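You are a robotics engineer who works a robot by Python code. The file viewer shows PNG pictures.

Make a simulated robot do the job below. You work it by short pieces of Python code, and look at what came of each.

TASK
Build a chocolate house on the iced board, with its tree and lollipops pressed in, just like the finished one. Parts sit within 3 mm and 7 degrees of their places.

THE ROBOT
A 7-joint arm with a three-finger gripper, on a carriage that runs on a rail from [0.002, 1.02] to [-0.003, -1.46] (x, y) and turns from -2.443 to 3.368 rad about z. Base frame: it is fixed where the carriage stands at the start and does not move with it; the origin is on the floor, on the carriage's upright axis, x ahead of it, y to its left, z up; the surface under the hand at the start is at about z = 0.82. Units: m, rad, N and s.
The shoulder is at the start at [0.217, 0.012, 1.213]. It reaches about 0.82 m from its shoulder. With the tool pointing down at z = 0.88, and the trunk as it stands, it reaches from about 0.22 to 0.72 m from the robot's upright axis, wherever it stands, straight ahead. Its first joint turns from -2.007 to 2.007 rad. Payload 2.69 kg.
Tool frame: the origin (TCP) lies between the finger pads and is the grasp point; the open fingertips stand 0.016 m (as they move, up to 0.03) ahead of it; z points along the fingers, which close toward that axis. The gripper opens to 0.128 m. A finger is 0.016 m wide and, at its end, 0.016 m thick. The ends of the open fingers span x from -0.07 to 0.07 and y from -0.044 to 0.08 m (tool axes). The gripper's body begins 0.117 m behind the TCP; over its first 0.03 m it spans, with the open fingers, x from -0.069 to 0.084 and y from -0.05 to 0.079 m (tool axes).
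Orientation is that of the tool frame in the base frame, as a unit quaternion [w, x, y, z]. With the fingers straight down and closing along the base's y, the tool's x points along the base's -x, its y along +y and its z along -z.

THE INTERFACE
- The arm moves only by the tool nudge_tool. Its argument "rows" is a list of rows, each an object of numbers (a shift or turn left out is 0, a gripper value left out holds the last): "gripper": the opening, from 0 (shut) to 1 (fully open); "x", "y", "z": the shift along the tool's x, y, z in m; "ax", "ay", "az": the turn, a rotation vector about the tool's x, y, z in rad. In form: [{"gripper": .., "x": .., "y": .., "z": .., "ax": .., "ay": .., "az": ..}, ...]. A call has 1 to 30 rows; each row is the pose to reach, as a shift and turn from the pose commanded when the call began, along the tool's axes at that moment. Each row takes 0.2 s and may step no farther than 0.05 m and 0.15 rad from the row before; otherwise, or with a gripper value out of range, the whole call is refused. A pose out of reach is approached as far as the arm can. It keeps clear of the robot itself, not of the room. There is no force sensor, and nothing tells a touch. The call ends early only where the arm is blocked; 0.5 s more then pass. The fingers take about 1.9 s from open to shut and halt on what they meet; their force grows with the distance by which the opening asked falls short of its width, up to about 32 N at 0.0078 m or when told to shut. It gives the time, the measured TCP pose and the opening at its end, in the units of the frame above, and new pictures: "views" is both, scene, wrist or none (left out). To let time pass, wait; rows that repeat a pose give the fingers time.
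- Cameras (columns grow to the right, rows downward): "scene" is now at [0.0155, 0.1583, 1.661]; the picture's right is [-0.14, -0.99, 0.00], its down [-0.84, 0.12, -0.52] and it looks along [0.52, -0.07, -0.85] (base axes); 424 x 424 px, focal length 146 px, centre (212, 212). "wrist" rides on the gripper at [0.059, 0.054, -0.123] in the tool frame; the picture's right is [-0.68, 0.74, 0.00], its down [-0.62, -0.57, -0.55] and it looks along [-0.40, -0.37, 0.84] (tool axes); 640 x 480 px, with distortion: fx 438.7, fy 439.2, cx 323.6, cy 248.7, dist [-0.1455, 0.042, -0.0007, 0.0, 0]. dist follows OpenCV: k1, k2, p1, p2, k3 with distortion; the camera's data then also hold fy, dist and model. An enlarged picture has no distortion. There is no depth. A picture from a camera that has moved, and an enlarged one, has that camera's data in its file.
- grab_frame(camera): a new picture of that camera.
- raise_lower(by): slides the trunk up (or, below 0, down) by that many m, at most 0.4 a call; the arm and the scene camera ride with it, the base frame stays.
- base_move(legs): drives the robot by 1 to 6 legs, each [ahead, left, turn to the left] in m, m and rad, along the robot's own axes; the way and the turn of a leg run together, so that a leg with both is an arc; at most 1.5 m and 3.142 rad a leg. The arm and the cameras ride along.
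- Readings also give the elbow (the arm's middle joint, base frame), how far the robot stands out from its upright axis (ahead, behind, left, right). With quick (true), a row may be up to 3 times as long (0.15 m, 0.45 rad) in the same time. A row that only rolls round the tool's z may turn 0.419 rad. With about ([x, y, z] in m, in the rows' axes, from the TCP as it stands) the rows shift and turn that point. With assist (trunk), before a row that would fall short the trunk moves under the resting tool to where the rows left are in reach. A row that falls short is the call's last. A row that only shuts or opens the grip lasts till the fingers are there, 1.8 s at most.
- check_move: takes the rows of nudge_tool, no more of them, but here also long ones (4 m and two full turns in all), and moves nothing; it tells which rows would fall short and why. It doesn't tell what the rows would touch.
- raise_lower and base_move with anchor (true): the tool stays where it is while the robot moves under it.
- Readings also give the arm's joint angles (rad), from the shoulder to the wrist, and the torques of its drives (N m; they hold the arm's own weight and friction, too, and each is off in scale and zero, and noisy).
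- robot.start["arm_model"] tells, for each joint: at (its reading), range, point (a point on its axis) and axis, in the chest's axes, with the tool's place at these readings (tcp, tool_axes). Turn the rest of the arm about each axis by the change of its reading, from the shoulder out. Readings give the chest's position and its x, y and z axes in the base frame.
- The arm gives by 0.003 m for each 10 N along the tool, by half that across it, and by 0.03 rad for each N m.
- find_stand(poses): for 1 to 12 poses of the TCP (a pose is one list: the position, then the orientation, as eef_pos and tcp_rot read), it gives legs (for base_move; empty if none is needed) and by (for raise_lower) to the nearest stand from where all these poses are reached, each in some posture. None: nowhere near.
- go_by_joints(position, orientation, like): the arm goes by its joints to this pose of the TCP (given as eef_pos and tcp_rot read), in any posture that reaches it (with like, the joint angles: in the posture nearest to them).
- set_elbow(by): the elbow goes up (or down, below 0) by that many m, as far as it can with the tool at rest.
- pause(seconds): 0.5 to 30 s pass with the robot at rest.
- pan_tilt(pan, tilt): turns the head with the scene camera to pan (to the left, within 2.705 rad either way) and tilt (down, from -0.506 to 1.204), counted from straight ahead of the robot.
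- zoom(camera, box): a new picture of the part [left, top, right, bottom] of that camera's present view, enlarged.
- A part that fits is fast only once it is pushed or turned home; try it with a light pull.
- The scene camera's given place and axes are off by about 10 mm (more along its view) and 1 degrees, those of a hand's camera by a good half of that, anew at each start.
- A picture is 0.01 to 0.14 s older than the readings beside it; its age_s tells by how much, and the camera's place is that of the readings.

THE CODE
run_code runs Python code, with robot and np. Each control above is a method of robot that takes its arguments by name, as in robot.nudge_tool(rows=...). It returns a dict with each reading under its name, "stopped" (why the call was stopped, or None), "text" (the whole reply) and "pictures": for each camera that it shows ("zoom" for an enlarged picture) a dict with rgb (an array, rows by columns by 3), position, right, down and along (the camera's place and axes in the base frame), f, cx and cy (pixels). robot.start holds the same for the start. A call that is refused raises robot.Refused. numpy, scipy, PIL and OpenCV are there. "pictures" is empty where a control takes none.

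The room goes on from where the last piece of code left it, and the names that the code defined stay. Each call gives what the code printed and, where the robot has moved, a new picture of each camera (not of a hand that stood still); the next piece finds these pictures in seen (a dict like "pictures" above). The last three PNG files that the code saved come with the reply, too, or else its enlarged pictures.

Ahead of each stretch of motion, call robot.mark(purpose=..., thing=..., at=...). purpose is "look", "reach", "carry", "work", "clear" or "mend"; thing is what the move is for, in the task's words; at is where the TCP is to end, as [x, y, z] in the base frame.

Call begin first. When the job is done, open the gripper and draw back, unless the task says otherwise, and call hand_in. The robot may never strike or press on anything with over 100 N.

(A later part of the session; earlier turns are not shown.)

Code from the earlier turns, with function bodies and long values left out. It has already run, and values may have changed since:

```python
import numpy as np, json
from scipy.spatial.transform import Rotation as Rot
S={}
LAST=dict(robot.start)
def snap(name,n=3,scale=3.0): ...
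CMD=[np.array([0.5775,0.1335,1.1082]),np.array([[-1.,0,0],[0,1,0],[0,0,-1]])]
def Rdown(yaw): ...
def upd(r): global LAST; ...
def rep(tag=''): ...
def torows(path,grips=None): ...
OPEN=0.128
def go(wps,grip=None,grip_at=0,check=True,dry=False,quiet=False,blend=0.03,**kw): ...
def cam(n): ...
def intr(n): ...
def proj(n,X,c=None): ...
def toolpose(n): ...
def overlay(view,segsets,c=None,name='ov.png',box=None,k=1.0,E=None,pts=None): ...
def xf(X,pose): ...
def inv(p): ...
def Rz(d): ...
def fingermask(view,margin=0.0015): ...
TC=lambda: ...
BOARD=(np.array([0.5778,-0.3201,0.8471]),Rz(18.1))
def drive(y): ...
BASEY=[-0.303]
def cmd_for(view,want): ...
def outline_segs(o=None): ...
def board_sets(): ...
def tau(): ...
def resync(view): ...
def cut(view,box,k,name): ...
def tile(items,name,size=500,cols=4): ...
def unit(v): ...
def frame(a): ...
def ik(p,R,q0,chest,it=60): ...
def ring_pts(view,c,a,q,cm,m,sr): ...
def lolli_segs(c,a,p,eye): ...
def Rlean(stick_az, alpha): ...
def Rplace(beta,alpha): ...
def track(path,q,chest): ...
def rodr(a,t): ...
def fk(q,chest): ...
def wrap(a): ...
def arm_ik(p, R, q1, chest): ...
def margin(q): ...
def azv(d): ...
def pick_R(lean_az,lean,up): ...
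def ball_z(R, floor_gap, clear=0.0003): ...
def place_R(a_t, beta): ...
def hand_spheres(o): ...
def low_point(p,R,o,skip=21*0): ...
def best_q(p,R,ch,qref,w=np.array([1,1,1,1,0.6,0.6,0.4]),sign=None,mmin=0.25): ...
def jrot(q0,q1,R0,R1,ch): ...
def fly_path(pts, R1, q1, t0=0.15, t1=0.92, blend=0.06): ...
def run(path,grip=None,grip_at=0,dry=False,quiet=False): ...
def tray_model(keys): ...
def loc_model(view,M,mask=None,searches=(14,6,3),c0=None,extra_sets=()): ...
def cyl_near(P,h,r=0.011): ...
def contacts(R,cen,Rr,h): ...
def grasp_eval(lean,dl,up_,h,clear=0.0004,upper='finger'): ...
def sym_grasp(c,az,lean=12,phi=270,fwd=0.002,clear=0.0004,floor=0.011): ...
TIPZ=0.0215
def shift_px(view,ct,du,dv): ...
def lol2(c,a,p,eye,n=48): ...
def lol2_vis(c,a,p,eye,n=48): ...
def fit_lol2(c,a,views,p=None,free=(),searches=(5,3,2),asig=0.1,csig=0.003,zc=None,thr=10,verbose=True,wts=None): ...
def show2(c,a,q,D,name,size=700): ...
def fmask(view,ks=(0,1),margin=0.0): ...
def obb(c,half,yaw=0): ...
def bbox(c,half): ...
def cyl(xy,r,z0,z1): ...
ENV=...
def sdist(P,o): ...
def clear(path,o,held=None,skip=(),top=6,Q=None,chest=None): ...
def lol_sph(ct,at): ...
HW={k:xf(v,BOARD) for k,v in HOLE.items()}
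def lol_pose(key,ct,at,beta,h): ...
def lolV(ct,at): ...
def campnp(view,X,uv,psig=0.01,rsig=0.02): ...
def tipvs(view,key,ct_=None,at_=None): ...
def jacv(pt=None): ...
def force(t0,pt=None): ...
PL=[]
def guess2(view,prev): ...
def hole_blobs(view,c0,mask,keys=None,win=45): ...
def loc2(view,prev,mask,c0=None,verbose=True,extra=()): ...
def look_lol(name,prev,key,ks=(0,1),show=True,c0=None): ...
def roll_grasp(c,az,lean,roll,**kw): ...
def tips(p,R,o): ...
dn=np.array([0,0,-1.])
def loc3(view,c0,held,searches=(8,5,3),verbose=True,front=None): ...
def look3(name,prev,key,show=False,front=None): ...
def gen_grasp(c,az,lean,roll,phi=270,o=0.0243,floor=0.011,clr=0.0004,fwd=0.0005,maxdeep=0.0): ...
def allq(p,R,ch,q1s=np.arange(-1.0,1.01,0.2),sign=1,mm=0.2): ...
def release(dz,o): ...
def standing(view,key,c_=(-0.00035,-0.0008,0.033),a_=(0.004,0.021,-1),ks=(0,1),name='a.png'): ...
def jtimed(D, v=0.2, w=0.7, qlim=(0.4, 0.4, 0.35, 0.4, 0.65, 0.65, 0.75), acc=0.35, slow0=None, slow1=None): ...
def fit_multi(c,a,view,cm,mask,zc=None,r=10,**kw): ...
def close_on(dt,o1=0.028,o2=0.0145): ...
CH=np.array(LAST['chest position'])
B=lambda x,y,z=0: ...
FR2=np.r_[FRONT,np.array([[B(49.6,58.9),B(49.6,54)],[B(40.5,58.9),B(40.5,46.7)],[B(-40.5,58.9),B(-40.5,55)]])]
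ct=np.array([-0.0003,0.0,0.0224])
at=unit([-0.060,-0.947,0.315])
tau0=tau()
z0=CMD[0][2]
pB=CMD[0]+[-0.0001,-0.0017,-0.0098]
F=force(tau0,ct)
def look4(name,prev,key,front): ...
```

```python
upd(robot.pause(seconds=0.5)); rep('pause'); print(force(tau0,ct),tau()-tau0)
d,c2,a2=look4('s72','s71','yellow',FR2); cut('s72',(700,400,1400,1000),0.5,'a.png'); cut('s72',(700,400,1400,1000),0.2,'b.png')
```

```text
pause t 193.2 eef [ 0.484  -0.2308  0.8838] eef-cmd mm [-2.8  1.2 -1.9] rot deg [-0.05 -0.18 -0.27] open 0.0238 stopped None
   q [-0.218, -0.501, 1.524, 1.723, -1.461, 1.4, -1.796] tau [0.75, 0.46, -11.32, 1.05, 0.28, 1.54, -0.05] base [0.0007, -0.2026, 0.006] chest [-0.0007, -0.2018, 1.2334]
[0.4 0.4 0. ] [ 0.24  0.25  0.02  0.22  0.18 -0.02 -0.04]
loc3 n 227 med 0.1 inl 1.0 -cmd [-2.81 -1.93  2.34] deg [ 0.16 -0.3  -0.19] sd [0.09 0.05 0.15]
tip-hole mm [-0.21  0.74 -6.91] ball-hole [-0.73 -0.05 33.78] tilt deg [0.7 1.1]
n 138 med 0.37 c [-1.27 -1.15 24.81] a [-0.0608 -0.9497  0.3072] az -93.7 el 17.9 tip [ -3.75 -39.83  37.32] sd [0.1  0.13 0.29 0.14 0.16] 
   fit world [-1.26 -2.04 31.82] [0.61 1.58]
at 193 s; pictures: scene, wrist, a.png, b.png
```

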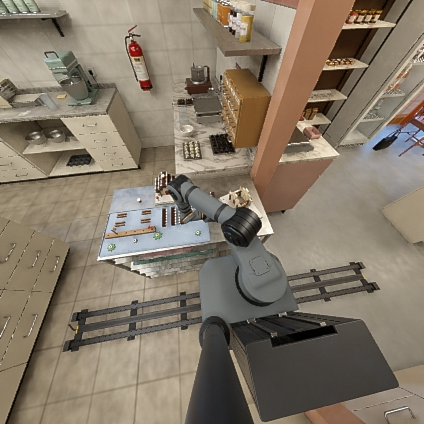

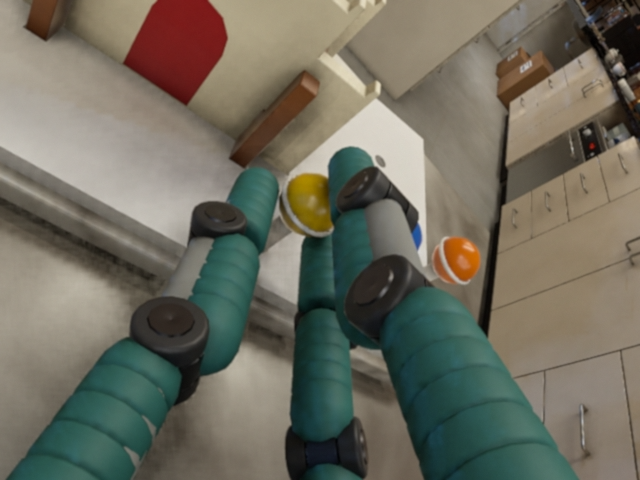

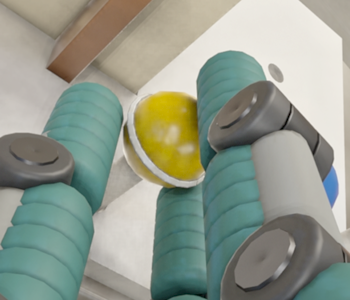

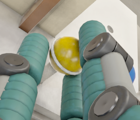

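```python
def release(dz,o,wait=3):
    pn=CMD[0]+[0,0,dz]; r=robot.nudge_tool(rows=torows([(pn,CMD[1])]*(wait+2),[None]*wait+[o/OPEN,None])); CMD[0]=pn; upd(r); rep('open')
robot.mark(purpose='clear',thing='yellow lollipop',at=[round(float(x),4) for x in CMD[0]-CMD[1][:,2]*0.05])
release(-0.0013,0.036,2)
snap('s73'); E=loc3('s73',guess2('s73','s72'),lolV(ct,at),searches=(16,9,5,3),front=FR2)
standing('s73','yellow',c_=(-0.0012,-0.002,0.0318),a_=(0.01,0.027,-1))
PL.append(lolV(HW['yellow']+[0,0,0.033],dn)); ENV['yellow']=cyl(HW['yellow'][:2],0.0125,0.869,0.892); ENV['yellow_s']=cyl(HW['yellow'][:2],0.004,0.846,0.87)
cR=np.array([0.4708,0.2823,0.8583]); it=[]
for w in S:
    cm=cam(w); u=proj(w,cR); dd=(cR-cm[0])@cm[1][:,2]
    if dd>0 and 0<u[0]<2160 and 0<u[1]<1620 and not fingermask(w)[int(u[1]),int(u[0])]: it.append((w,int(u[0]),int(u[1]),int(intr(w)[0]*0.05/dd)))
print(it); it.sort(key=lambda t:-t[3]); tile(it[:12],'b.png',size=480,cols=4)
```

```text
open t 194.7 eef [ 0.4839 -0.2308  0.8829] eef-cmd mm [-2.9  1.2 -1.5] rot deg [ 0.25  0.1  -0.3 ] open 0.0355 stopped None
   q [-0.218, -0.499, 1.522, 1.723, -1.459, 1.396, -1.799] tau [0.87, 0.26, -11.59, 0.91, 0.11, 1.45, 0.0] base [0.0007, -0.2026, 0.006] chest [-0.0007, -0.2019, 1.2334]
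loc3 n 208 med 0.08 inl 1.0 -cmd [-2.86 -1.79  2.88] deg [ 0.4   0.06 -0.23] sd [0.09 0.09 0.21]
yellow n 159 ball [-1.54 -2.94 31.25] tilt [0.47 1.04]
[('s1', 611, 97, 203), ('s2', 746, 256, 301), ('s3', 550, 224, 488), ('s4', 550, 224, 488), ('s5', 975, 51, 290), ('s60', 764, 566, 205)]
at 195 s; pictures: scene, wrist, a.png, b.png
```

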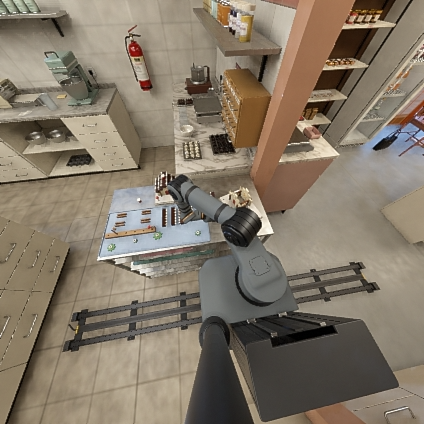

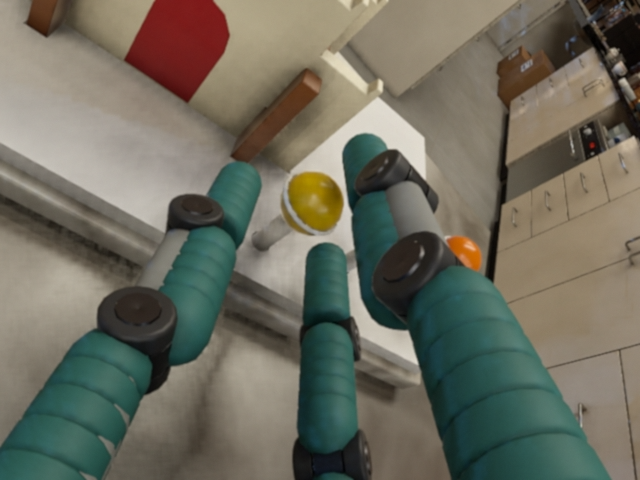

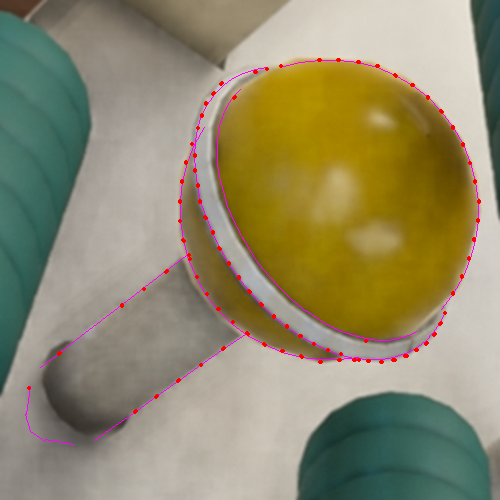

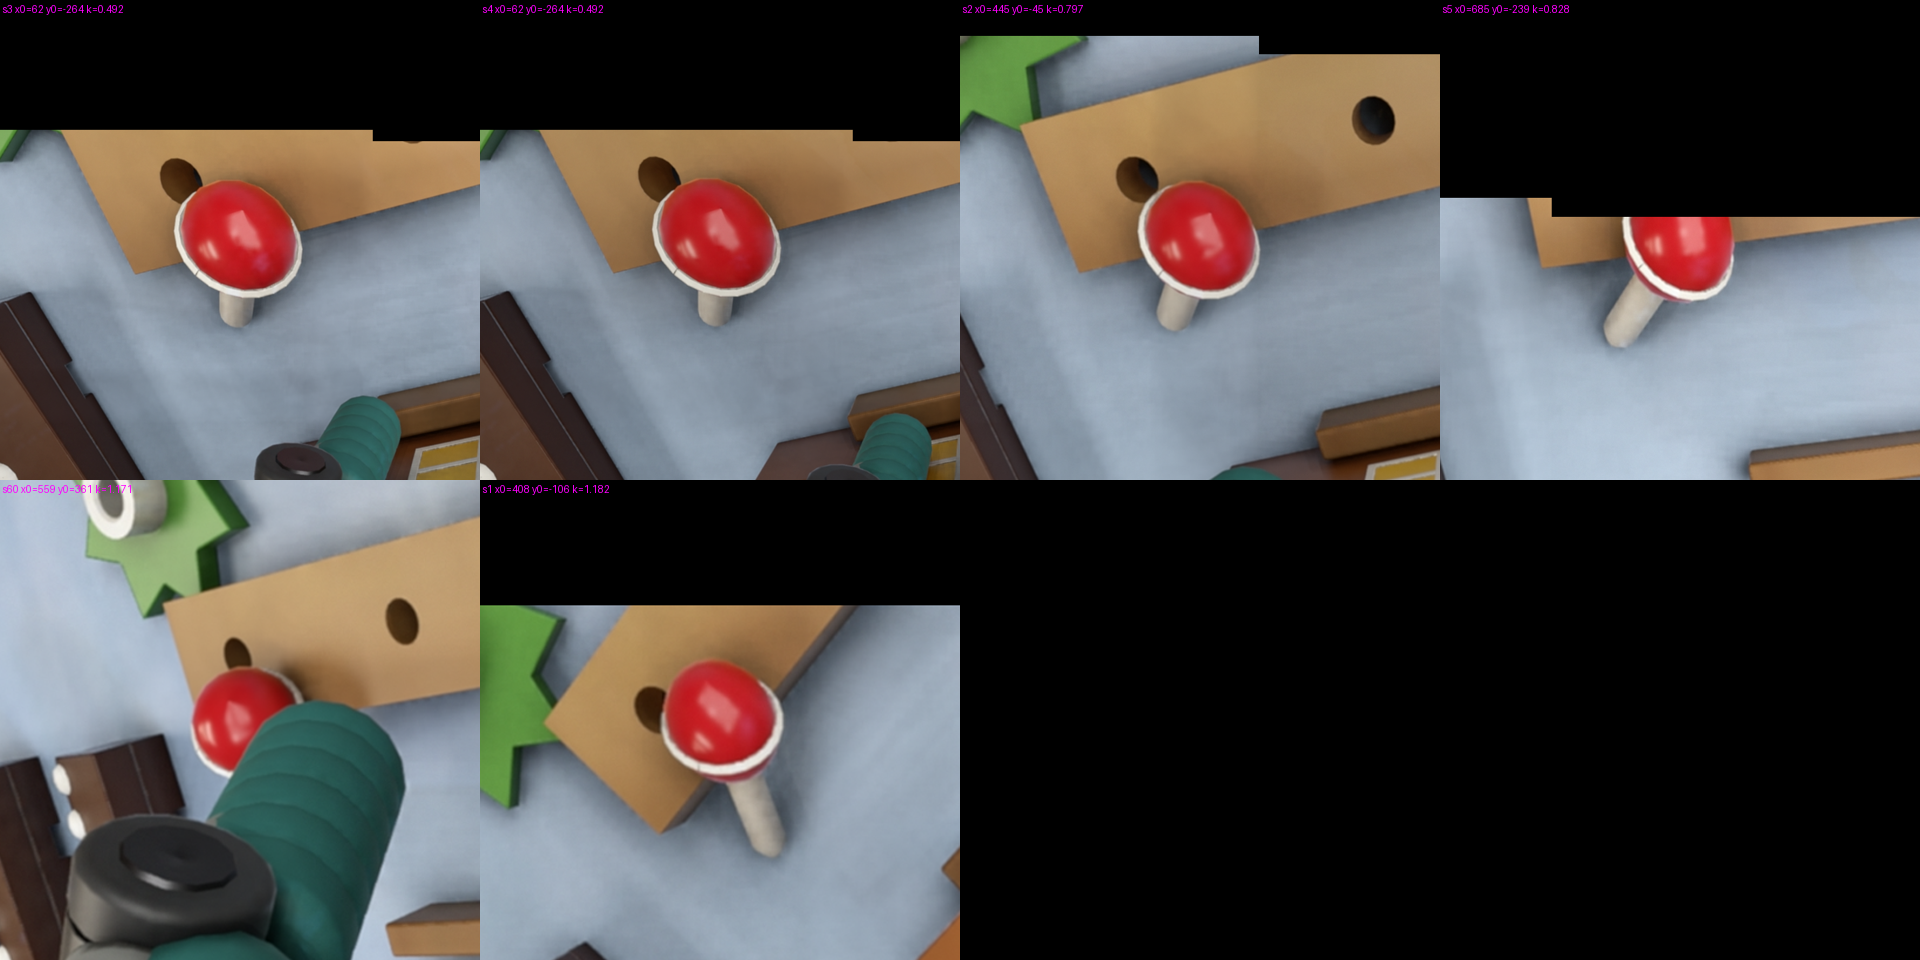

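```python
aR=unit([0.475,-0.526,-0.705])
# refit from the older views with the finer model
cR2,aR2,q,D=fit_lol2(cR,aR,{w:(cam(w),fingermask(w)) for w in('s1','s2','s3','s5')},searches=(12,6,4,3),csig=0.005); show2(cR2,aR2,q,D,'a.png',400)
ENV['rack']=obb((0.4587,0.401,0.8366),(0.0155,0.15,0.009)); ENV['trunk']=cyl((0.460,0.479),0.005,0.84,0.908); ENV['tip']=cyl((0.506,0.511),0.011,0.8275,0.856)
for i,(x,y) in enumerate([(0.536,0.319),(0.601,0.319),(0.537,0.48),(0.602,0.48)]): ENV['cleat%d'%i]=obb((x,y,0.8325),(0.015,0.031,0.005))
def ax_grasp(c,a,tilt,theta,s):
    u=unit(np.array([0,0,1.])-a*a[2]); d=a*np.cos(np.radians(tilt))-u*np.sin(np.radians(tilt)); u=unit(np.array([0,0,1.])-d*d[2])
    R=np.stack([u,np.cross(d,u),d],1)@Rz(theta-90); return np.array(c)+d*s-d*TIPZ,R   # finger A at angle theta from 'up'
for tilt in(0,6,12):
  for s in(-2e-3,-4e-3):
    o=[]
    for th in(-30,-20,-10,0,10,20,30):
        p,R=ax_grasp(cR,aR,tilt,th,s); o.append(round(float((sdist(tips(p,R,0.031),ENV['rack'])-0.008).min()*1e3),1))
    print(tilt,s,o)
ch=np.array([0,0.05,CH[2]])
for th in(0,120,240):
    p,R=ax_grasp(cR,aR,6,th,-0.003); print(th,[np.round(q,2).tolist() for q in allq(p,R,ch,[0.2,0.6])])
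for nm,p in(('red',HW['red']+[0,0,0.055]),('trunk',np.array([0.46,0.479,0.92])),('tree',HW['tree']+[0,0,0.08]),('tip',np.array([0.506,0.511,0.86])),('st2',np.array([0.385,0.507,0.86])),('st3',np.array([0.394,-0.008,0.86])),('st1',np.array([0.42,0.24,0.86]))):
    a1=np.arctan2(p[1]-0.05,p[0]-0.1); print(nm,[np.round(q,2).tolist() for q in allq(p,Rdown(0),ch,[a1*0.7,a1],mm=0.1)])
```

```text
n 762 med 0.38 c [470.7  282.1  857.41] a [ 0.4894 -0.5312 -0.6916] az -47.3 el -43.8 tip [490.63 260.47 829.24] sd [0.02 0.03 0.07 0.07 0.1 ] 
0 -0.002 [-8.6, -6.9, -4.3, -2.5, -4.9, -6.9, -8.6]
0 -0.004 [-7.2, -5.5, -3.3, -1.1, -3.5, -5.5, -7.2]
6 -0.002 [-6.9, -5.4, -3.4, -1.5, -3.6, -5.4, -6.9]
6 -0.004 [-5.4, -3.9, -2.0, 0.1, -2.1, -3.9, -5.4]
12 -0.002 [-5.1, -3.8, -2.2, -0.4, -2.2, -3.8, -5.1]
12 -0.004 [-3.4, -2.1, -0.6, 1.3, -0.6, -2.1, -3.4]
0 [[0.2, -1.47, 1.28, 1.37, -1.02, 1.18, -2.4], [0.6, -1.85, 1.49, 0.79, -1.06, 1.54, -2.77]]
120 [[0.2, -1.47, 1.28, 1.37, -1.02, 1.18, -0.3], [0.6, -1.85, 1.49, 0.79, -1.06, 1.54, -0.68]]
240 [[0.2, -1.47, 1.28, 1.37, -1.02, 1.18, 1.79], [0.6, -1.85, 1.49, 0.79, -1.06, 1.54, 1.42]]
red [[-0.33, 1.0, 1.38, 0.66, -0.37, 1.31, -1.03]]
trunk []
tree []
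tip []
st2 []
st3 []
st1 []
at 195 s; pictures: a.png
```

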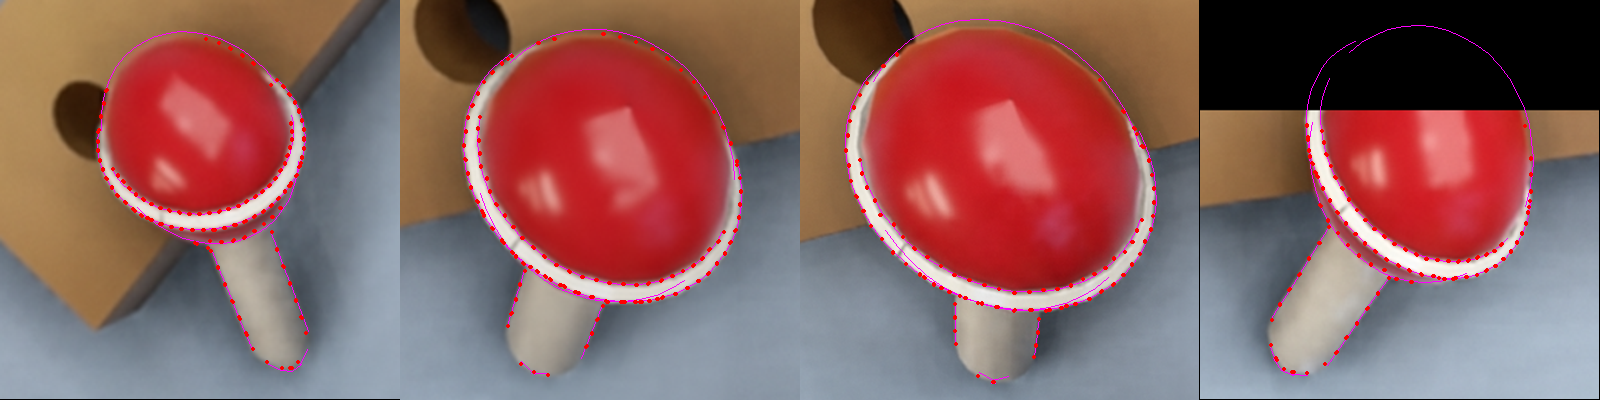

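```python
cR,aR=cR2,aR2
J=fk(np.zeros(7),np.array([0,0,CH[2]]))[2]; print([np.round(o,3).tolist() for o,a in J])
def reach_ok(p,R,yb):
    ch=np.array([0,yb,CH[2]]); best=None
    for q in allq(p,R,ch,np.arange(-1.4,1.41,0.2),mm=0.05):
        sc=min(q[3]-0.55,q[5]-0.3,0.8)
        if best is None or sc>best[0]: best=(sc,q)
    return None if best is None else np.round(best[1][[0,1,3,5]],1).tolist()
pgR,RgR=ax_grasp(cR,aR,26,0,-0.001); print(sdist(tips(pgR,RgR,0.033),ENV['rack'])-0.008)
T_={'redpick':(pgR,RgR),'redhole':(HW['red']+[0,0,0.055],Rdown(0)),'trunk':(np.array([0.46,0.479,0.92]),Rdown(0)),'tree':(HW['tree']+[0,0,0.09],Rdown(0)),'tip':(np.array([0.506,0.511,0.86]),Rdown(0)),'st2':(np.array([0.385,0.507,0.86]),Rdown(0)),'st3':(np.array([0.394,-0.008,0.86]),Rdown(0)),'st1':(np.array([0.42,0.24,0.86]),Rdown(0)),'st4':(np.array([0.404,0.372,0.86]),Rdown(0))}
for yb in(-0.2,-0.1,0.0,0.05,0.1,0.15,0.2):
    print(yb,{k:reach_ok(*v,yb) for k,v in T_.items()})
```

```text
[[0.06, 0.0, 1.134], [0.217, 0.0, 1.214], [0.217, 0.0, 1.234], [0.252, -0.0, 1.521], [0.217, 0.0, 1.595], [0.217, -0.0, 1.754], [0.217, -0.0, 1.824]]
[ 0.0159  0.001  -0.    ]
-0.2 {'redpick': None, 'redhole': [-0.8, 1.1, 1.3, 0.9], 'trunk': None, 'tree': [-1.2, 1.9, 1.2, 1.0], 'tip': None, 'st2': None, 'st3': [1.4, -2.2, 1.2, 0.8], 'st1': [-0.2, -0.9, 1.2, 0.8], 'st4': [-1.0, -0.0, 0.6, 1.3]}
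-0.1 {'redpick': [-0.4, -0.7, 1.3, 0.9], 'redhole': [-0.6, 1.0, 1.2, 0.9], 'trunk': None, 'tree': [-0.6, 1.5, 1.4, 0.9], 'tip': None, 'st2': None, 'st3': [1.4, -2.1, 1.7, 0.5], 'st1': [0.4, -1.5, 1.2, 0.8], 'st4': [-0.4, -0.7, 1.2, 0.8]}
0.0 {'redpick': [0.4, -1.5, 1.2, 1.1], 'redhole': [-0.2, 0.8, 1.2, 0.9], 'trunk': [-0.8, -0.1, 1.2, 1.0], 'tree': [-0.2, 1.2, 1.2, 1.0], 'tip': None, 'st2': [-0.6, -0.5, 1.2, 0.8], 'st3': None, 'st1': [1.0, -1.9, 1.2, 0.8], 'st4': [0.4, -1.5, 1.1, 0.9]}
0.05 {'redpick': [0.6, -1.7, 1.3, 1.0], 'redhole': [0.8, -0.5, 1.2, 0.9], 'trunk': [-0.2, -0.8, 1.2, 1.0], 'tree': [0.2, 0.8, 1.3, 1.0], 'tip': [-0.8, -0.0, 1.0, 1.0], 'st2': [-0.2, -1.0, 1.2, 0.8], 'st3': [-1.4, 2.0, 1.8, 0.4], 'st1': [1.4, -2.2, 1.0, 0.9], 'st4': [0.6, -1.7, 1.2, 0.8]}
0.1 {'redpick': [1.0, -2.0, 1.1, 1.0], 'redhole': [0.6, -0.1, 1.1, 1.0], 'trunk': [-0.0, -1.0, 1.3, 0.9], 'tree': [1.0, -0.2, 1.3, 1.0], 'tip': [-1.2, 0.6, 1.1, 0.9], 'st2': [0.2, -1.4, 1.1, 0.9], 'st3': [-1.4, 2.1, 1.6, 0.5], 'st1': [1.4, -2.1, 1.3, 0.7], 'st4': [1.0, -2.0, 1.0, 1.0]}
0.15 {'redpick': [1.2, -2.1, 1.3, 0.9], 'redhole': [0.6, -0.0, 0.8, 1.2], 'trunk': [0.4, -1.4, 1.2, 1.0], 'tree': [1.0, -0.1, 0.9, 1.2], 'tip': [-1.4, 0.9, 1.1, 0.9], 'st2': [0.4, -1.6, 1.2, 0.8], 'st3': [-1.4, 2.2, 1.4, 0.7], 'st1': [1.4, -2.0, 1.5, 0.6], 'st4': [1.2, -2.1, 1.1, 0.9]}
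0.2 {'redpick': [1.4, -2.2, 1.3, 0.8], 'redhole': None, 'trunk': [0.6, -1.5, 1.3, 0.9], 'tree': None, 'tip': [0.4, -1.3, 1.0, 0.9], 'st2': [0.8, -1.9, 1.1, 0.9], 'st3': [-1.4, 2.3, 1.1, 0.9], 'st1': [1.4, -1.9, 1.7, 0.4], 'st4': [1.4, -2.2, 1.2, 0.8]}
at 195 s; pictures: none, as the robot has not moved
```

```python
CH=np.array(LAST['chest position']); q0=np.array(LAST['joint angles']); YB=0.07; dy=YB-CH[1]; ch2=CH+[0,dy,0]; print(q0)
for th in(0,120,240):
    p,R=ax_grasp(cR,aR,26,th,-0.0015); ctR=xf(cR,inv((p,R))); atR=R.T@aR; qs=allq(p,R,ch2,[0.3]); print(th,'pick',[np.round(q,2).tolist() for q in qs],np.round(atR,2))
    for beta in(0,45,90,130,170,200):
        pp,RR=lol_pose('red',ctR,atR,beta,-0.0075); print('   ',beta,[np.round(q,2).tolist() for q in allq(pp,RR,ch2,[-0.1])],end=' ')
        if th==0: clear([(pp,RR)],0.036,top=2)
        else: print()
```

```text
[-0.218 -0.499  1.522  1.723 -1.459  1.396 -1.799]
0 pick [[0.3, -1.35, 1.05, 1.71, -0.81, 0.68, -2.44]] [0.   0.44 0.9 ]
    0 []   clear: hand-gab1 8 (row 0, z-13), hand-walls 10 (row 0, z7)
    45 []   clear: hand-walls 11 (row 0, z22), hand-board 14 (row 0, z22)
    90 [[-0.1, 0.5, 1.12, 1.45, -1.03, 0.65, 0.17]]   clear: hand-board 15 (row 0, z22), hand-B4 25 (row 0, z22)
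    130 []   clear: hand-walls 11 (row 0, z22), hand-gab1 14 (row 0, z22)
    170 [[-0.1, 0.91, 1.02, 1.73, 1.43, 0.3, 2.55]]   clear: hand-gab1 7 (row 0, z-13), hand-walls 9 (row 0, z12)
    200 [[-0.1, 1.0, 1.14, 1.38, 0.6, 0.73, 2.62]]   clear: hand-gab1 12 (row 0, z-20), hand-board 14 (row 0, z22)
120 pick [[0.3, -1.35, 1.05, 1.71, -0.81, 0.68, -0.34]] [ 0.38 -0.22  0.9 ]
    0 [] 
    45 [] 
    90 [[-0.1, 0.5, 1.12, 1.45, -1.03, 0.65, 2.26]] 
    130 [] 
    170 [[-0.1, 0.91, 1.02, 1.73, 1.43, 0.3, -1.64]] 
    200 [[-0.1, 1.0, 1.14, 1.38, 0.6, 0.73, -1.57]] 
240 pick [[0.3, -1.35, 1.05, 1.71, -0.81, 0.68, 1.75]] [-0.38 -0.22  0.9 ]
    0 [] 
    45 [] 
    90 [[-0.1, 0.5, 1.12, 1.45, -1.03, 0.65, -1.93]] 
    130 [] 
    170 [[-0.1, 0.91, 1.02, 1.73, 1.43, 0.3, 0.45]] 
    200 [[-0.1, 1.0, 1.14, 1.38, 0.6, 0.73, 0.52]]
at 195 s; pictures: none, as the robot has not moved
```

```python
pg,Rg=ax_grasp(cR,aR,26,0,-0.0015); ph=pg-Rg[:,2]*0.075; pm=ph-[0,dy,0]; print(pg,pm)
ENV['red']=cyl(cR[:2],0.0125,0.846,0.87)
q1=allq(pm,Rg,CH,[0.2])[0]; pb=CMD[0]-CMD[1][:,2]*0.05+[0,0,0.002]
D=fly_path([(*pb,0.025),(*((pb+pm)/2+[0,0,0.025]),0.08),pm],Rg,q1,t0=0.17,t1=0.98)
path=jtimed(D,v=0.2,w=0.72,slow0=(0.025,0.05))
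run(path,dry=True); qe,e,Q=track(path,q0,CH); clear(path,0.036,Q=Q,chest=CH,top=8); clear(path[6:],0.036,top=4)
clear([(pm+[0,y,0],Rg) for y in np.linspace(0,dy,40)],0.036)
```

```text
[0.4653 0.288  0.879 ] [0.4477 0.0351 0.9494]
18 rows; every row is in reach | my ik err 0.0 end q [-0.34 -0.63  0.71  2.16 -0.95  0.56 -2.3 ] min|q6| 0.56 margin 0.39 max step [0.03 0.02 0.07 0.04 0.05 0.12 0.04]
  clear: hand-yellow 2 (row 0, z22), hand-yellow_s 10 (row 0, z22), hand-board 11 (row 0, z22), hand-blue 17 (row 0, z22), hand-blue_s 25 (row 0, z22), hand-walls 31 (row 0, z22), hand-table 34 (row 0, z22), hand-gab1 36 (row 0, z22)
  clear: hand-B3 66 (row 8, z22), hand-R 66 (row 11, z22), hand-table 69 (row 0, z22), hand-yellow 73 (row 0, z22)
  clear: hand-red 46 (row 32, z22), hand-R 66 (row 2, z22), hand-B2 66 (row 11, z22), hand-B1 66 (row 20, z22), hand-B3 69 (row 0, z22), hand-rack 70 (row 29, z22)
at 195 s; pictures: scene, wrist
```

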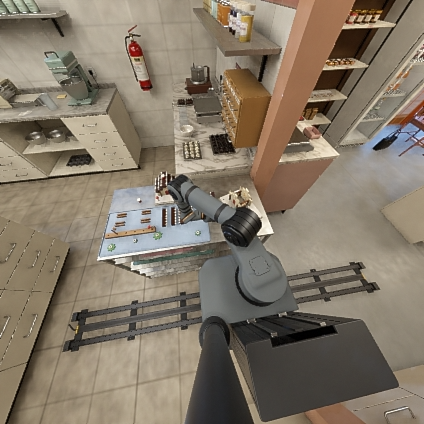

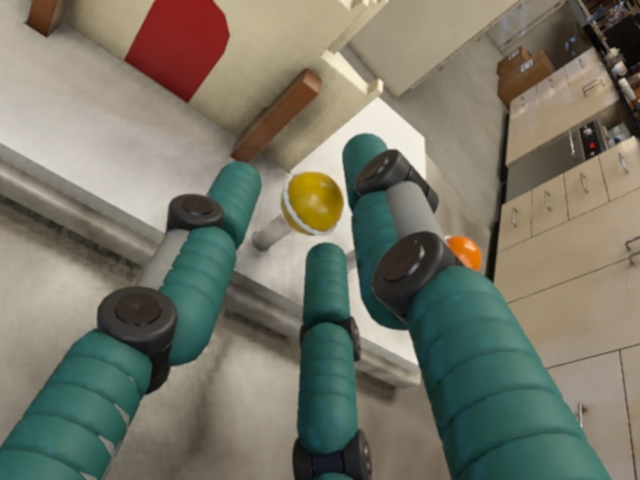

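```python
run(path,grip=0.032,grip_at=9)
robot.mark(purpose='reach',thing='red lollipop',at=[round(float(x),4) for x in pg])
drive(BASEY[0]+dy); snap('s74'); resync('s74'); cut('s74',(0,0,2160,1620),0.7,'b.png')
cR3,aR3,q,D=fit_multi(cR,aR,'s74',cam('s74'),fingermask('s74',0.0005),zc=0.8574,r=14); show2(cR3,aR3,q,D,'a.png',500)
```

```text
run t 198.8 eef [0.4456 0.0356 0.951 ] eef-cmd mm [-2.1  0.5  1.6] rot deg [ 0.16 -0.14 -0.34] open 0.0316 stopped None
   q [-0.349, -0.623, 0.709, 2.169, -0.955, 0.559, -2.279] tau [-0.08, 0.52, -10.63, -2.56, -0.12, 0.39, -0.09] base [0.0007, -0.2026, 0.006] chest [-0.0007, -0.202, 1.2334]
drive t 201.0 eef [0.4452 0.3071 0.9511] eef-cmd mm [-2.1  0.5  1.7] rot deg [ 0.09 -0.28 -0.32] open 0.0316 stopped None
   q [-0.349, -0.623, 0.71, 2.168, -0.953, 0.559, -2.281] tau [0.34, 0.57, -10.69, -2.3, -0.13, 0.55, -0.08] base [0.0025, 0.0687, 0.003] chest [0.0009, 0.0673, 1.235]
n 235 med 0.35 c [470.13 283.25 856.87] a [ 0.4879 -0.5281 -0.695 ] az -47.3 el -44.0 tip [490.   261.74 828.56] sd [0.02 0.09 0.33 0.07 0.09]
at 201 s; pictures: scene, wrist, b.png, a.png
```

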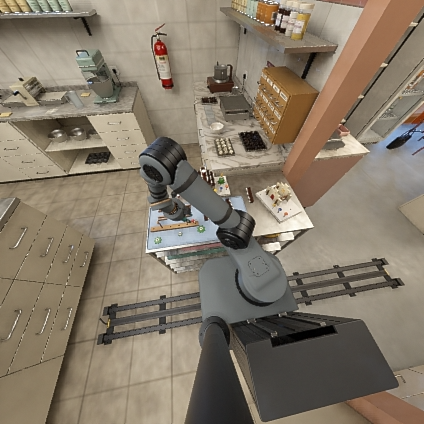

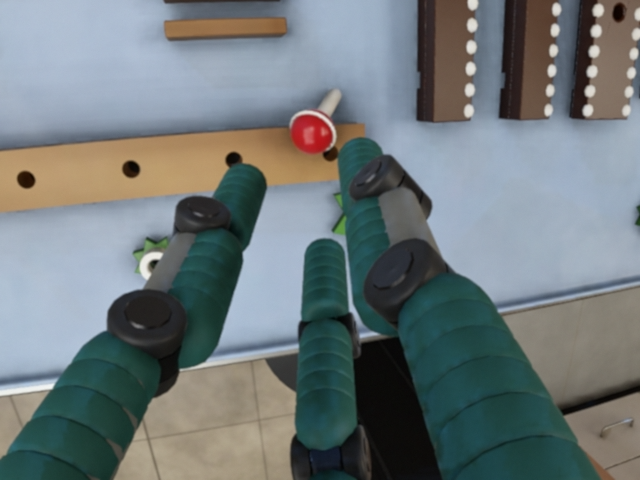

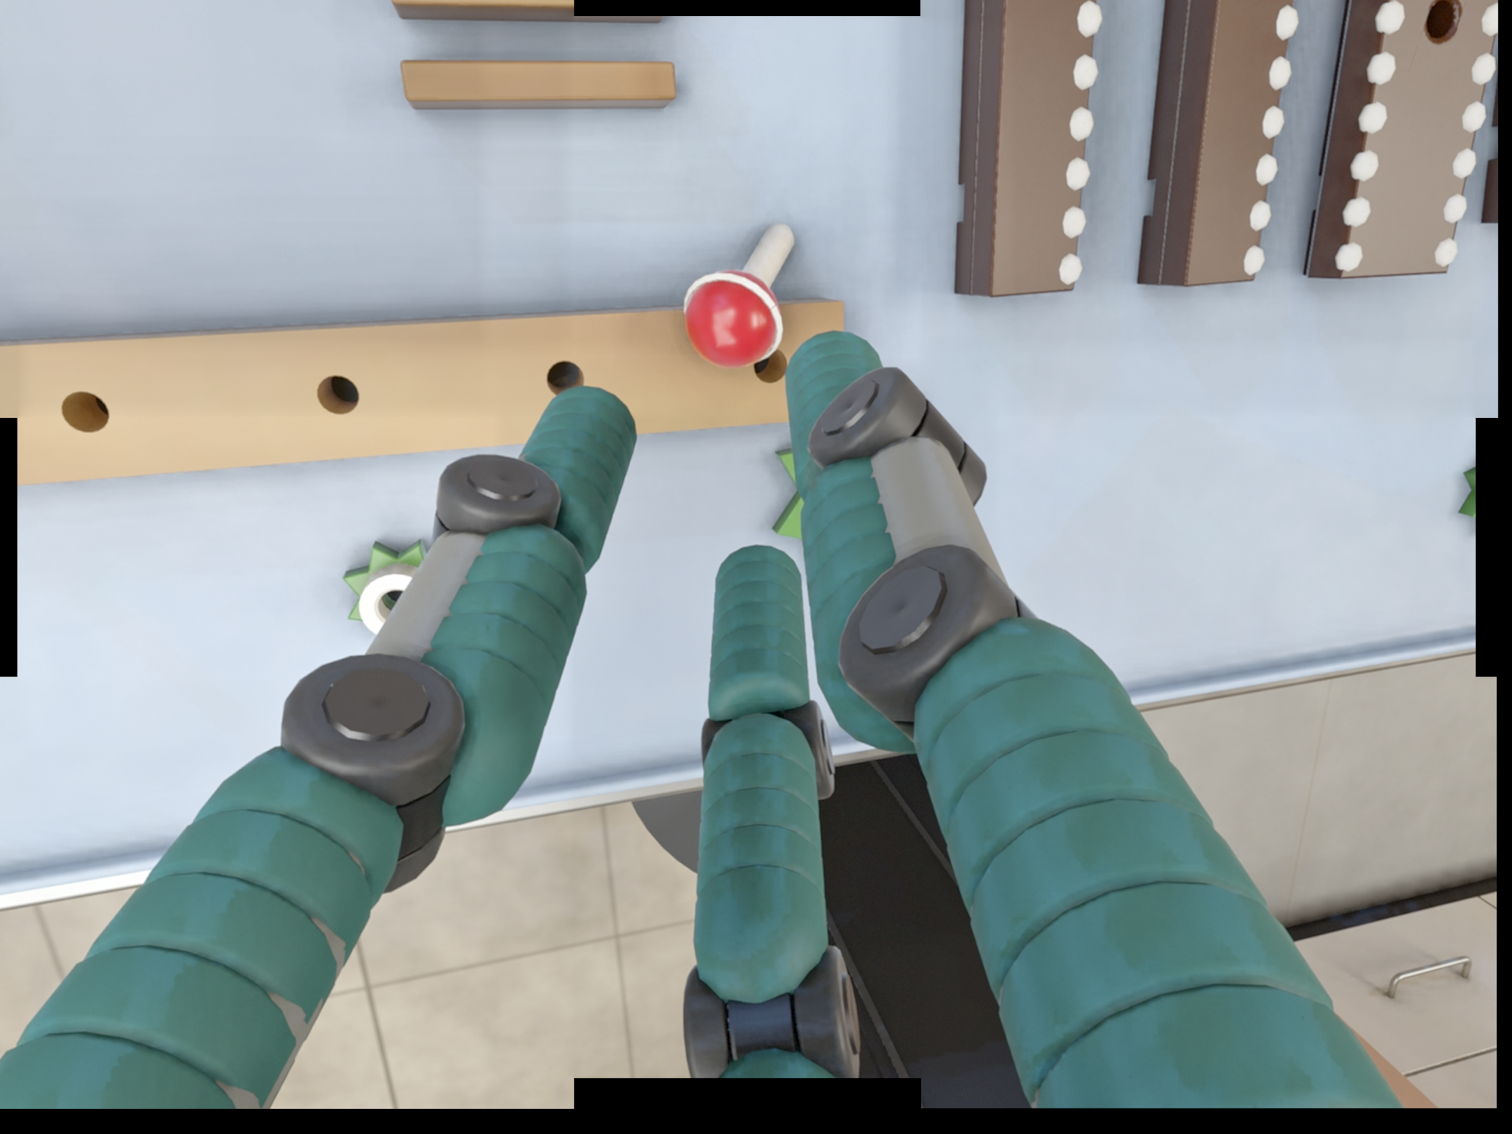

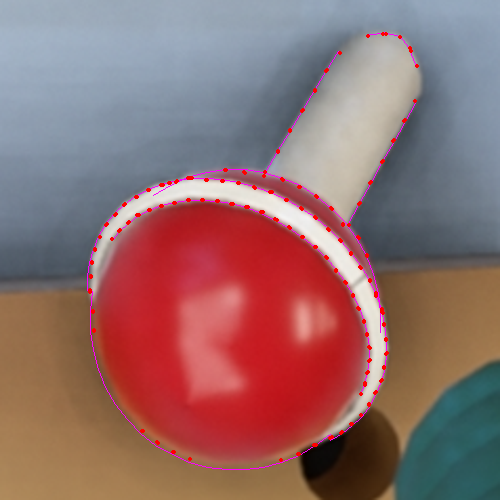

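```python
pg,Rg=ax_grasp(cR3,aR3,26,0,-0.0015); v='s74'
cg=cmd_for(v,(pg-Rg[:,2]*0.002,Rg)); cm_=cmd_for(v,(pg-Rg[:,2]*0.04,Rg)); tau0=tau()
go([(cm_[0],cm_[1],0.01),cg],v=0.07,slow1=(0.018,0.022)); snap('s75'); print(force(tau0))
ci=xf(cR3,inv((pg-Rg[:,2]*0.002,Rg))); ai=Rg.T@aR3; print(ci*1e3,ai)
c8,a8,q,D=fit_multi(ci,ai,'s75',TC(),fmask('s75',(0,1),0.0003)); show2(c8,a8,q,D,'a.png',600); cut('s75',(600,300,1500,1100),0.8,'b.png')
```

```text
go t 203.4 eef [0.4656 0.2888 0.8805] eef-cmd mm [-0.4 -0.1  1. ] rot deg [-0.14  0.23  0.21] open 0.0316 stopped None
   q [-0.209, -0.728, 0.96, 2.056, -1.178, 0.454, -2.032] tau [0.53, 0.73, -11.77, -1.77, -0.15, 0.56, -0.1] base [0.0025, 0.0691, 0.003] chest [0.0009, 0.0671, 1.235]
[ 1.   0.3 -3.9]
[ 0. -0. 25.] [0.     0.4384 0.8988]
n 192 med 0.43 c [-0.97 -2.27 26.24] a [0.0005 0.4437 0.8962] az 89.9 el 63.7 tip [-0.94 15.8  62.74] sd [0.06 0.08 0.2  0.08 0.08]
at 203 s; pictures: scene, wrist, a.png, b.png
```

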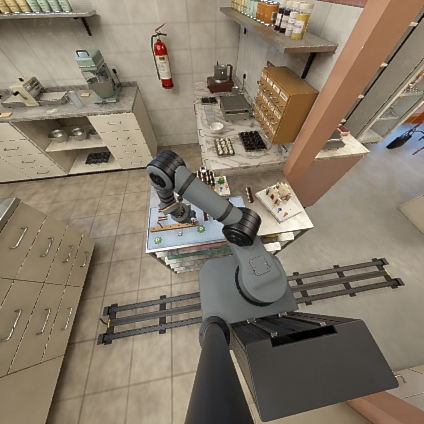

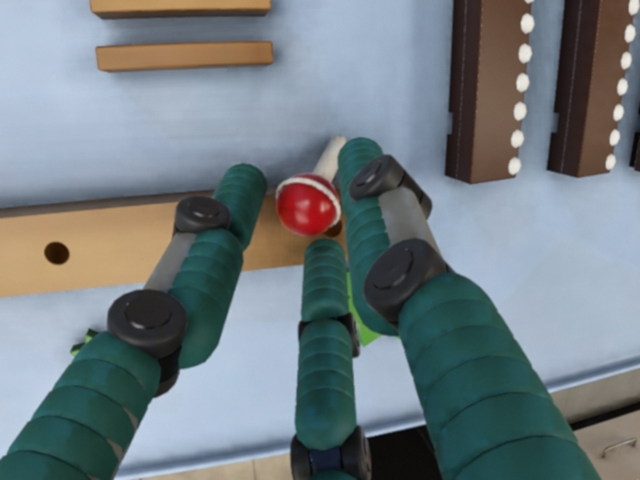

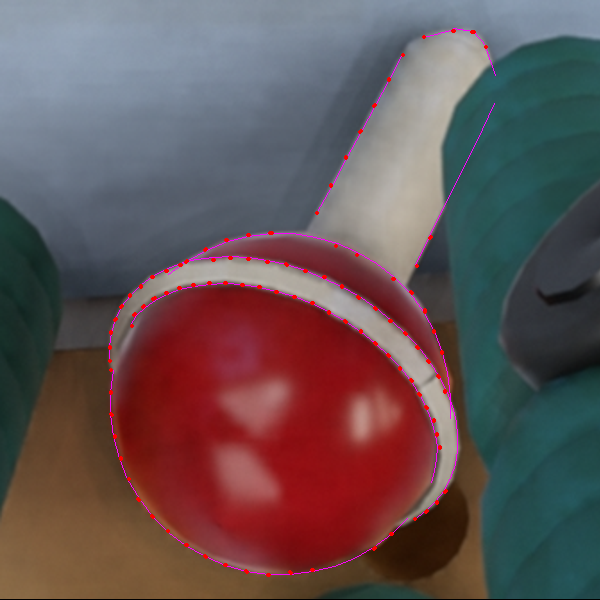

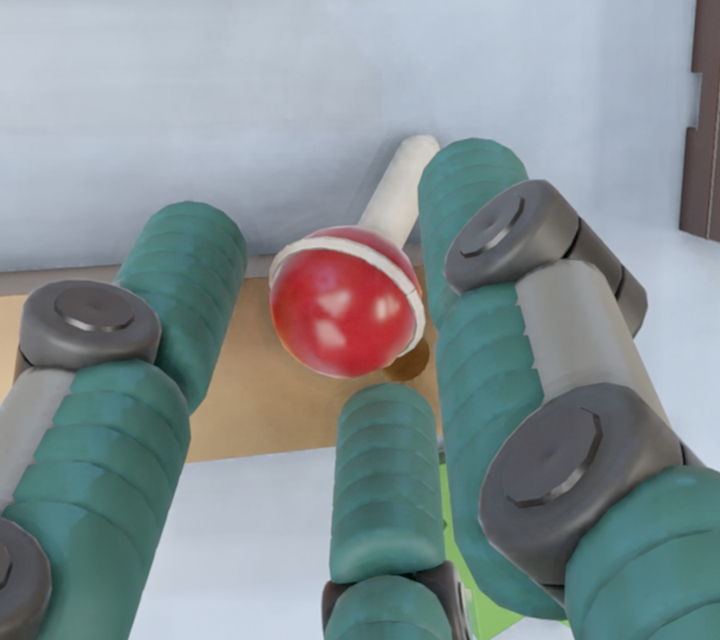

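```python
close_on([-0.0004,-0.0018,0.0027]); snap('s76')
c9,a9,q,D=fit_multi(np.array([-0.0006,-0.0004,0.0235]),a8,'s76',TC(),fmask('s76',(0,1),0.0),r=5); show2(c9,a9,q,D,'a.png',600)
```

```text
close t 205.2 eef [0.4645 0.2887 0.8771] eef-cmd mm [-0.7 -0.5  0.7] rot deg [-0.2   0.08  0.22] open 0.0237 stopped None
   q [-0.208, -0.733, 0.97, 2.049, -1.183, 0.452, -2.021] tau [0.49, 0.22, -11.89, -1.36, -0.07, 0.53, -0.03] base [0.0025, 0.0691, 0.003] chest [0.0009, 0.067, 1.235]
[ 1.7 -0.1 -1.5]
n 133 med 0.35 c [-0.8  -1.06 23.78] a [-0.0114  0.4429  0.8965] az 91.5 el 63.7 tip [-1.26 16.97 60.29] sd [0.07 0.09 0.22 0.09 0.07]
at 205 s; pictures: scene, wrist, a.png
```

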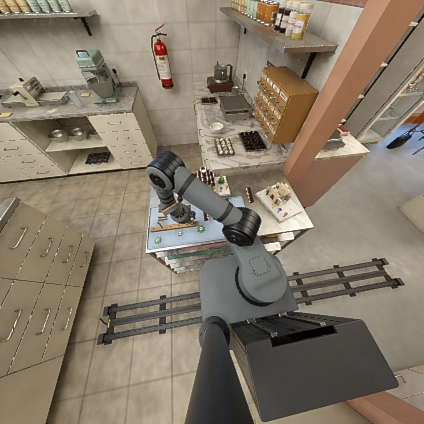

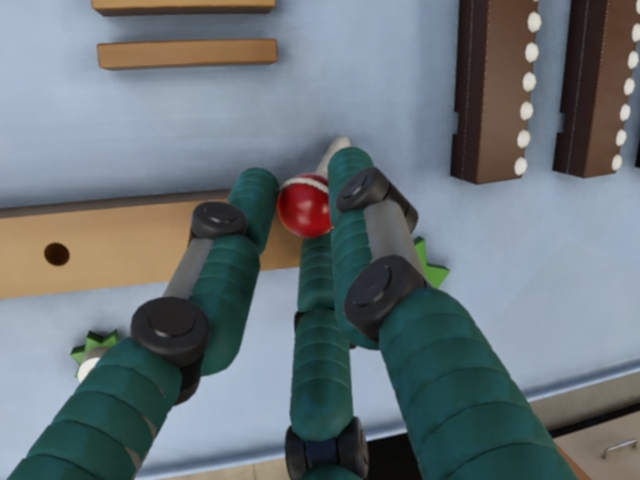

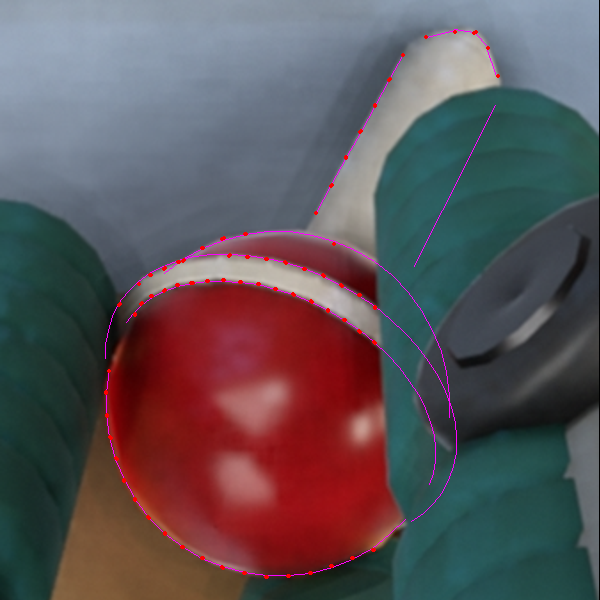

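```python
ct=np.array([-0.0003,-0.0006,0.02255]); at=unit([-0.0114,0.443,0.8965]); H=lol_sph(ct,at); del ENV['red']
CH=np.array(LAST['chest position']); q0=np.array(LAST['joint angles']); p0=CMD[0].copy()
p1,R1=lol_pose('red',ct,at,92,0.007); q1=allq(p1,R1,CH,[0.0])[0]; print(p1,q1)
off=np.array([-0.001,-0.0005,0.0015])
D=fly_path([(*(p0+[-0.005,0.005,0.07]),0.05),(0.53,0.0,0.965,0.1),(*(p1-off+[0,0.005,0.045]),0.04),p1-off],R1,q1,t0=0.08,t1=0.88)
path=jtimed(D,v=0.22,w=0.72,slow0=(0.012,0.04),slow1=(0.025,0.04))
run(path,dry=True); qe,e,Q=track(path,q0,CH); clear(path,0.0237,H,Q=Q,chest=CH,top=10); clear(path[4:-4],0.0237,H,top=5)
```

```text
[ 0.6114 -0.2042  0.9144] [ 0.      0.3617  1.0494  1.5543 -1.0793  0.6264  0.2199]
36 rows; would fall short: row 13, 14, 15, 16, 17, 18 (row 13: joint 7 at its end (1 is at the shoulder); short by 0.017 m and 2.845 rad; another posture of the arm reaches the last pose; with assist the robot looks for a place from which the rows are in reach) | my ik err 0.0 end q [ 0.69 -0.57  1.08  1.47 -0.98  0.78  0.27] min|q6| 0.46 margin 0.31 max step [0.06 0.06 0.07 0.08 0.05 0.03 0.14]
  clear: held-rack 1 (row 0, z37), held-tray 4 (row 0, z55), hand-rack 5 (row 0, z21), held-board 6 (row 35, z55), held-table 8 (row 0, z55), hand-st1 21 (row 0, z21), hand-tray 23 (row 0, z21), hand-walls 27 (row 35, z21), hand-table 27 (row 0, z21), held-walls 29 (row 35, z23)
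  clear: hand-gab1 37 (row 27, z21), held-board 37 (row 27, z55), held-gab1 40 (row 27, z23), held-walls 41 (row 27, z23), hand-walls 43 (row 27, z21)
at 205 s; pictures: scene, wrist
```

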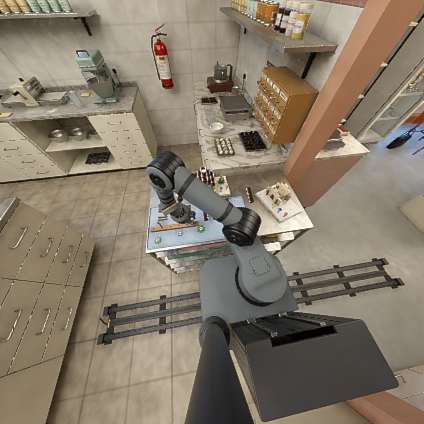

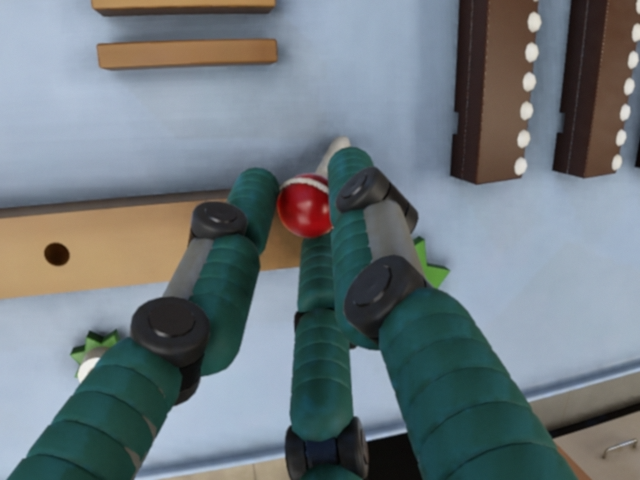

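```python
q1=np.array([0.6,-0.47,1.08,1.47,-0.98,0.78,0.27]); q1=ik(p1,R1,q1,CH,it=60)[0]
fr=0.76; qm=q0+(q1-q0)*fr; Rm=jrot(q0,q1,CMD[1],R1,CH)(fr); pm=np.array([0.595,-0.17,0.965]); print(np.degrees(Rot.from_matrix(Rm@CMD[1].T).magnitude()),Rm[:,2])
D=fly_path([(*(p0+[-0.005,0.005,0.075]),0.05),(0.535,0.0,0.968,0.1),pm],Rm,qm,t0=0.08,t1=1.0)
path=jtimed(D,v=0.22,w=0.72,slow0=(0.012,0.04))
run(path,dry=True); qe,e,Q=track(path,q0,CH); clear(path[4:],0.0237,H,Q=Q[4:],chest=CH,top=6)
```

```text
164.74157544774582 [ 0.1015 -0.4141 -0.9045]
26 rows; every row is in reach | my ik err 0.0 end q [ 0.66 -0.59  0.83  1.79 -1.04  0.65 -0.45] min|q6| 0.45 margin 0.29 max step [0.08 0.05 0.07 0.07 0.06 0.03 0.15]
  clear: held-rack 51 (row 0, z55), held-B1 52 (row 0, z55), held-B2 55 (row 3, z55), held-R 58 (row 6, z55), held-B3 60 (row 9, z55), held-B4 61 (row 19, z55)
at 205 s; pictures: scene, wrist
```

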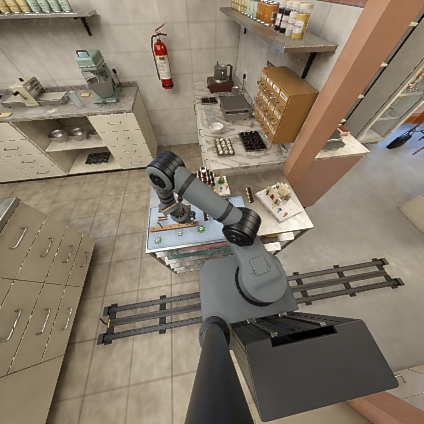

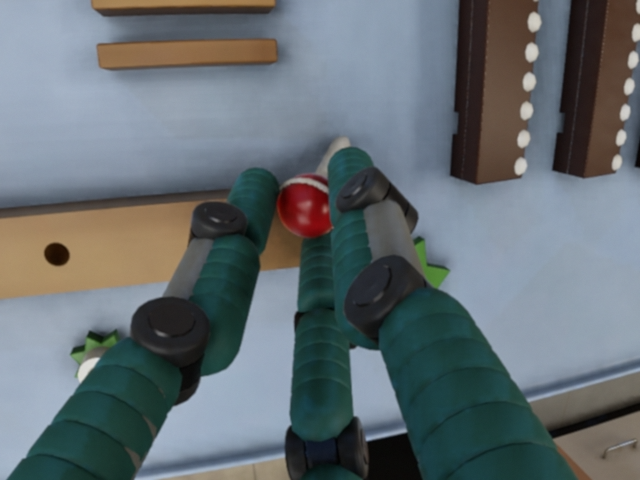

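```python
pe,_=lol_pose('red',ct,at,92,-0.0075)
robot.mark(purpose='carry',thing='red lollipop',at=[round(float(x),4) for x in pe])
run(path); snap('s77'); overlay('s77',[s for s,_ in board_sets()],name='a.png',k=0.6)
c2,a2,q,D=fit_lol2(c9,a9,{'s77':(TC(),fmask('s77',(0,1),0.0))},searches=(6,4,3,2)); show2(c2,a2,q,D,'b.png',400)
```

```text
run t 210.8 eef [ 0.5955 -0.1718  0.964 ] eef-cmd mm [ 0.5 -1.8 -1. ] rot deg [-0.14 -0.08  0.18] open 0.0237 stopped None
   q [0.639, -0.559, 0.824, 1.801, -1.058, 0.635, -0.445] tau [0.9, -0.23, -13.48, -3.48, -0.45, 0.16, -0.05] base [0.0025, 0.0691, 0.003] chest [0.0009, 0.067, 1.235]
n 122 med 0.38 c [-1.29 -1.55 25.6 ] a [-0.0091  0.4518  0.8921] az 91.2 el 63.1 tip [-1.66 16.85 61.93] sd [0.09 0.12 0.32 0.09 0.07]
at 211 s; pictures: scene, wrist, a.png, b.png
```

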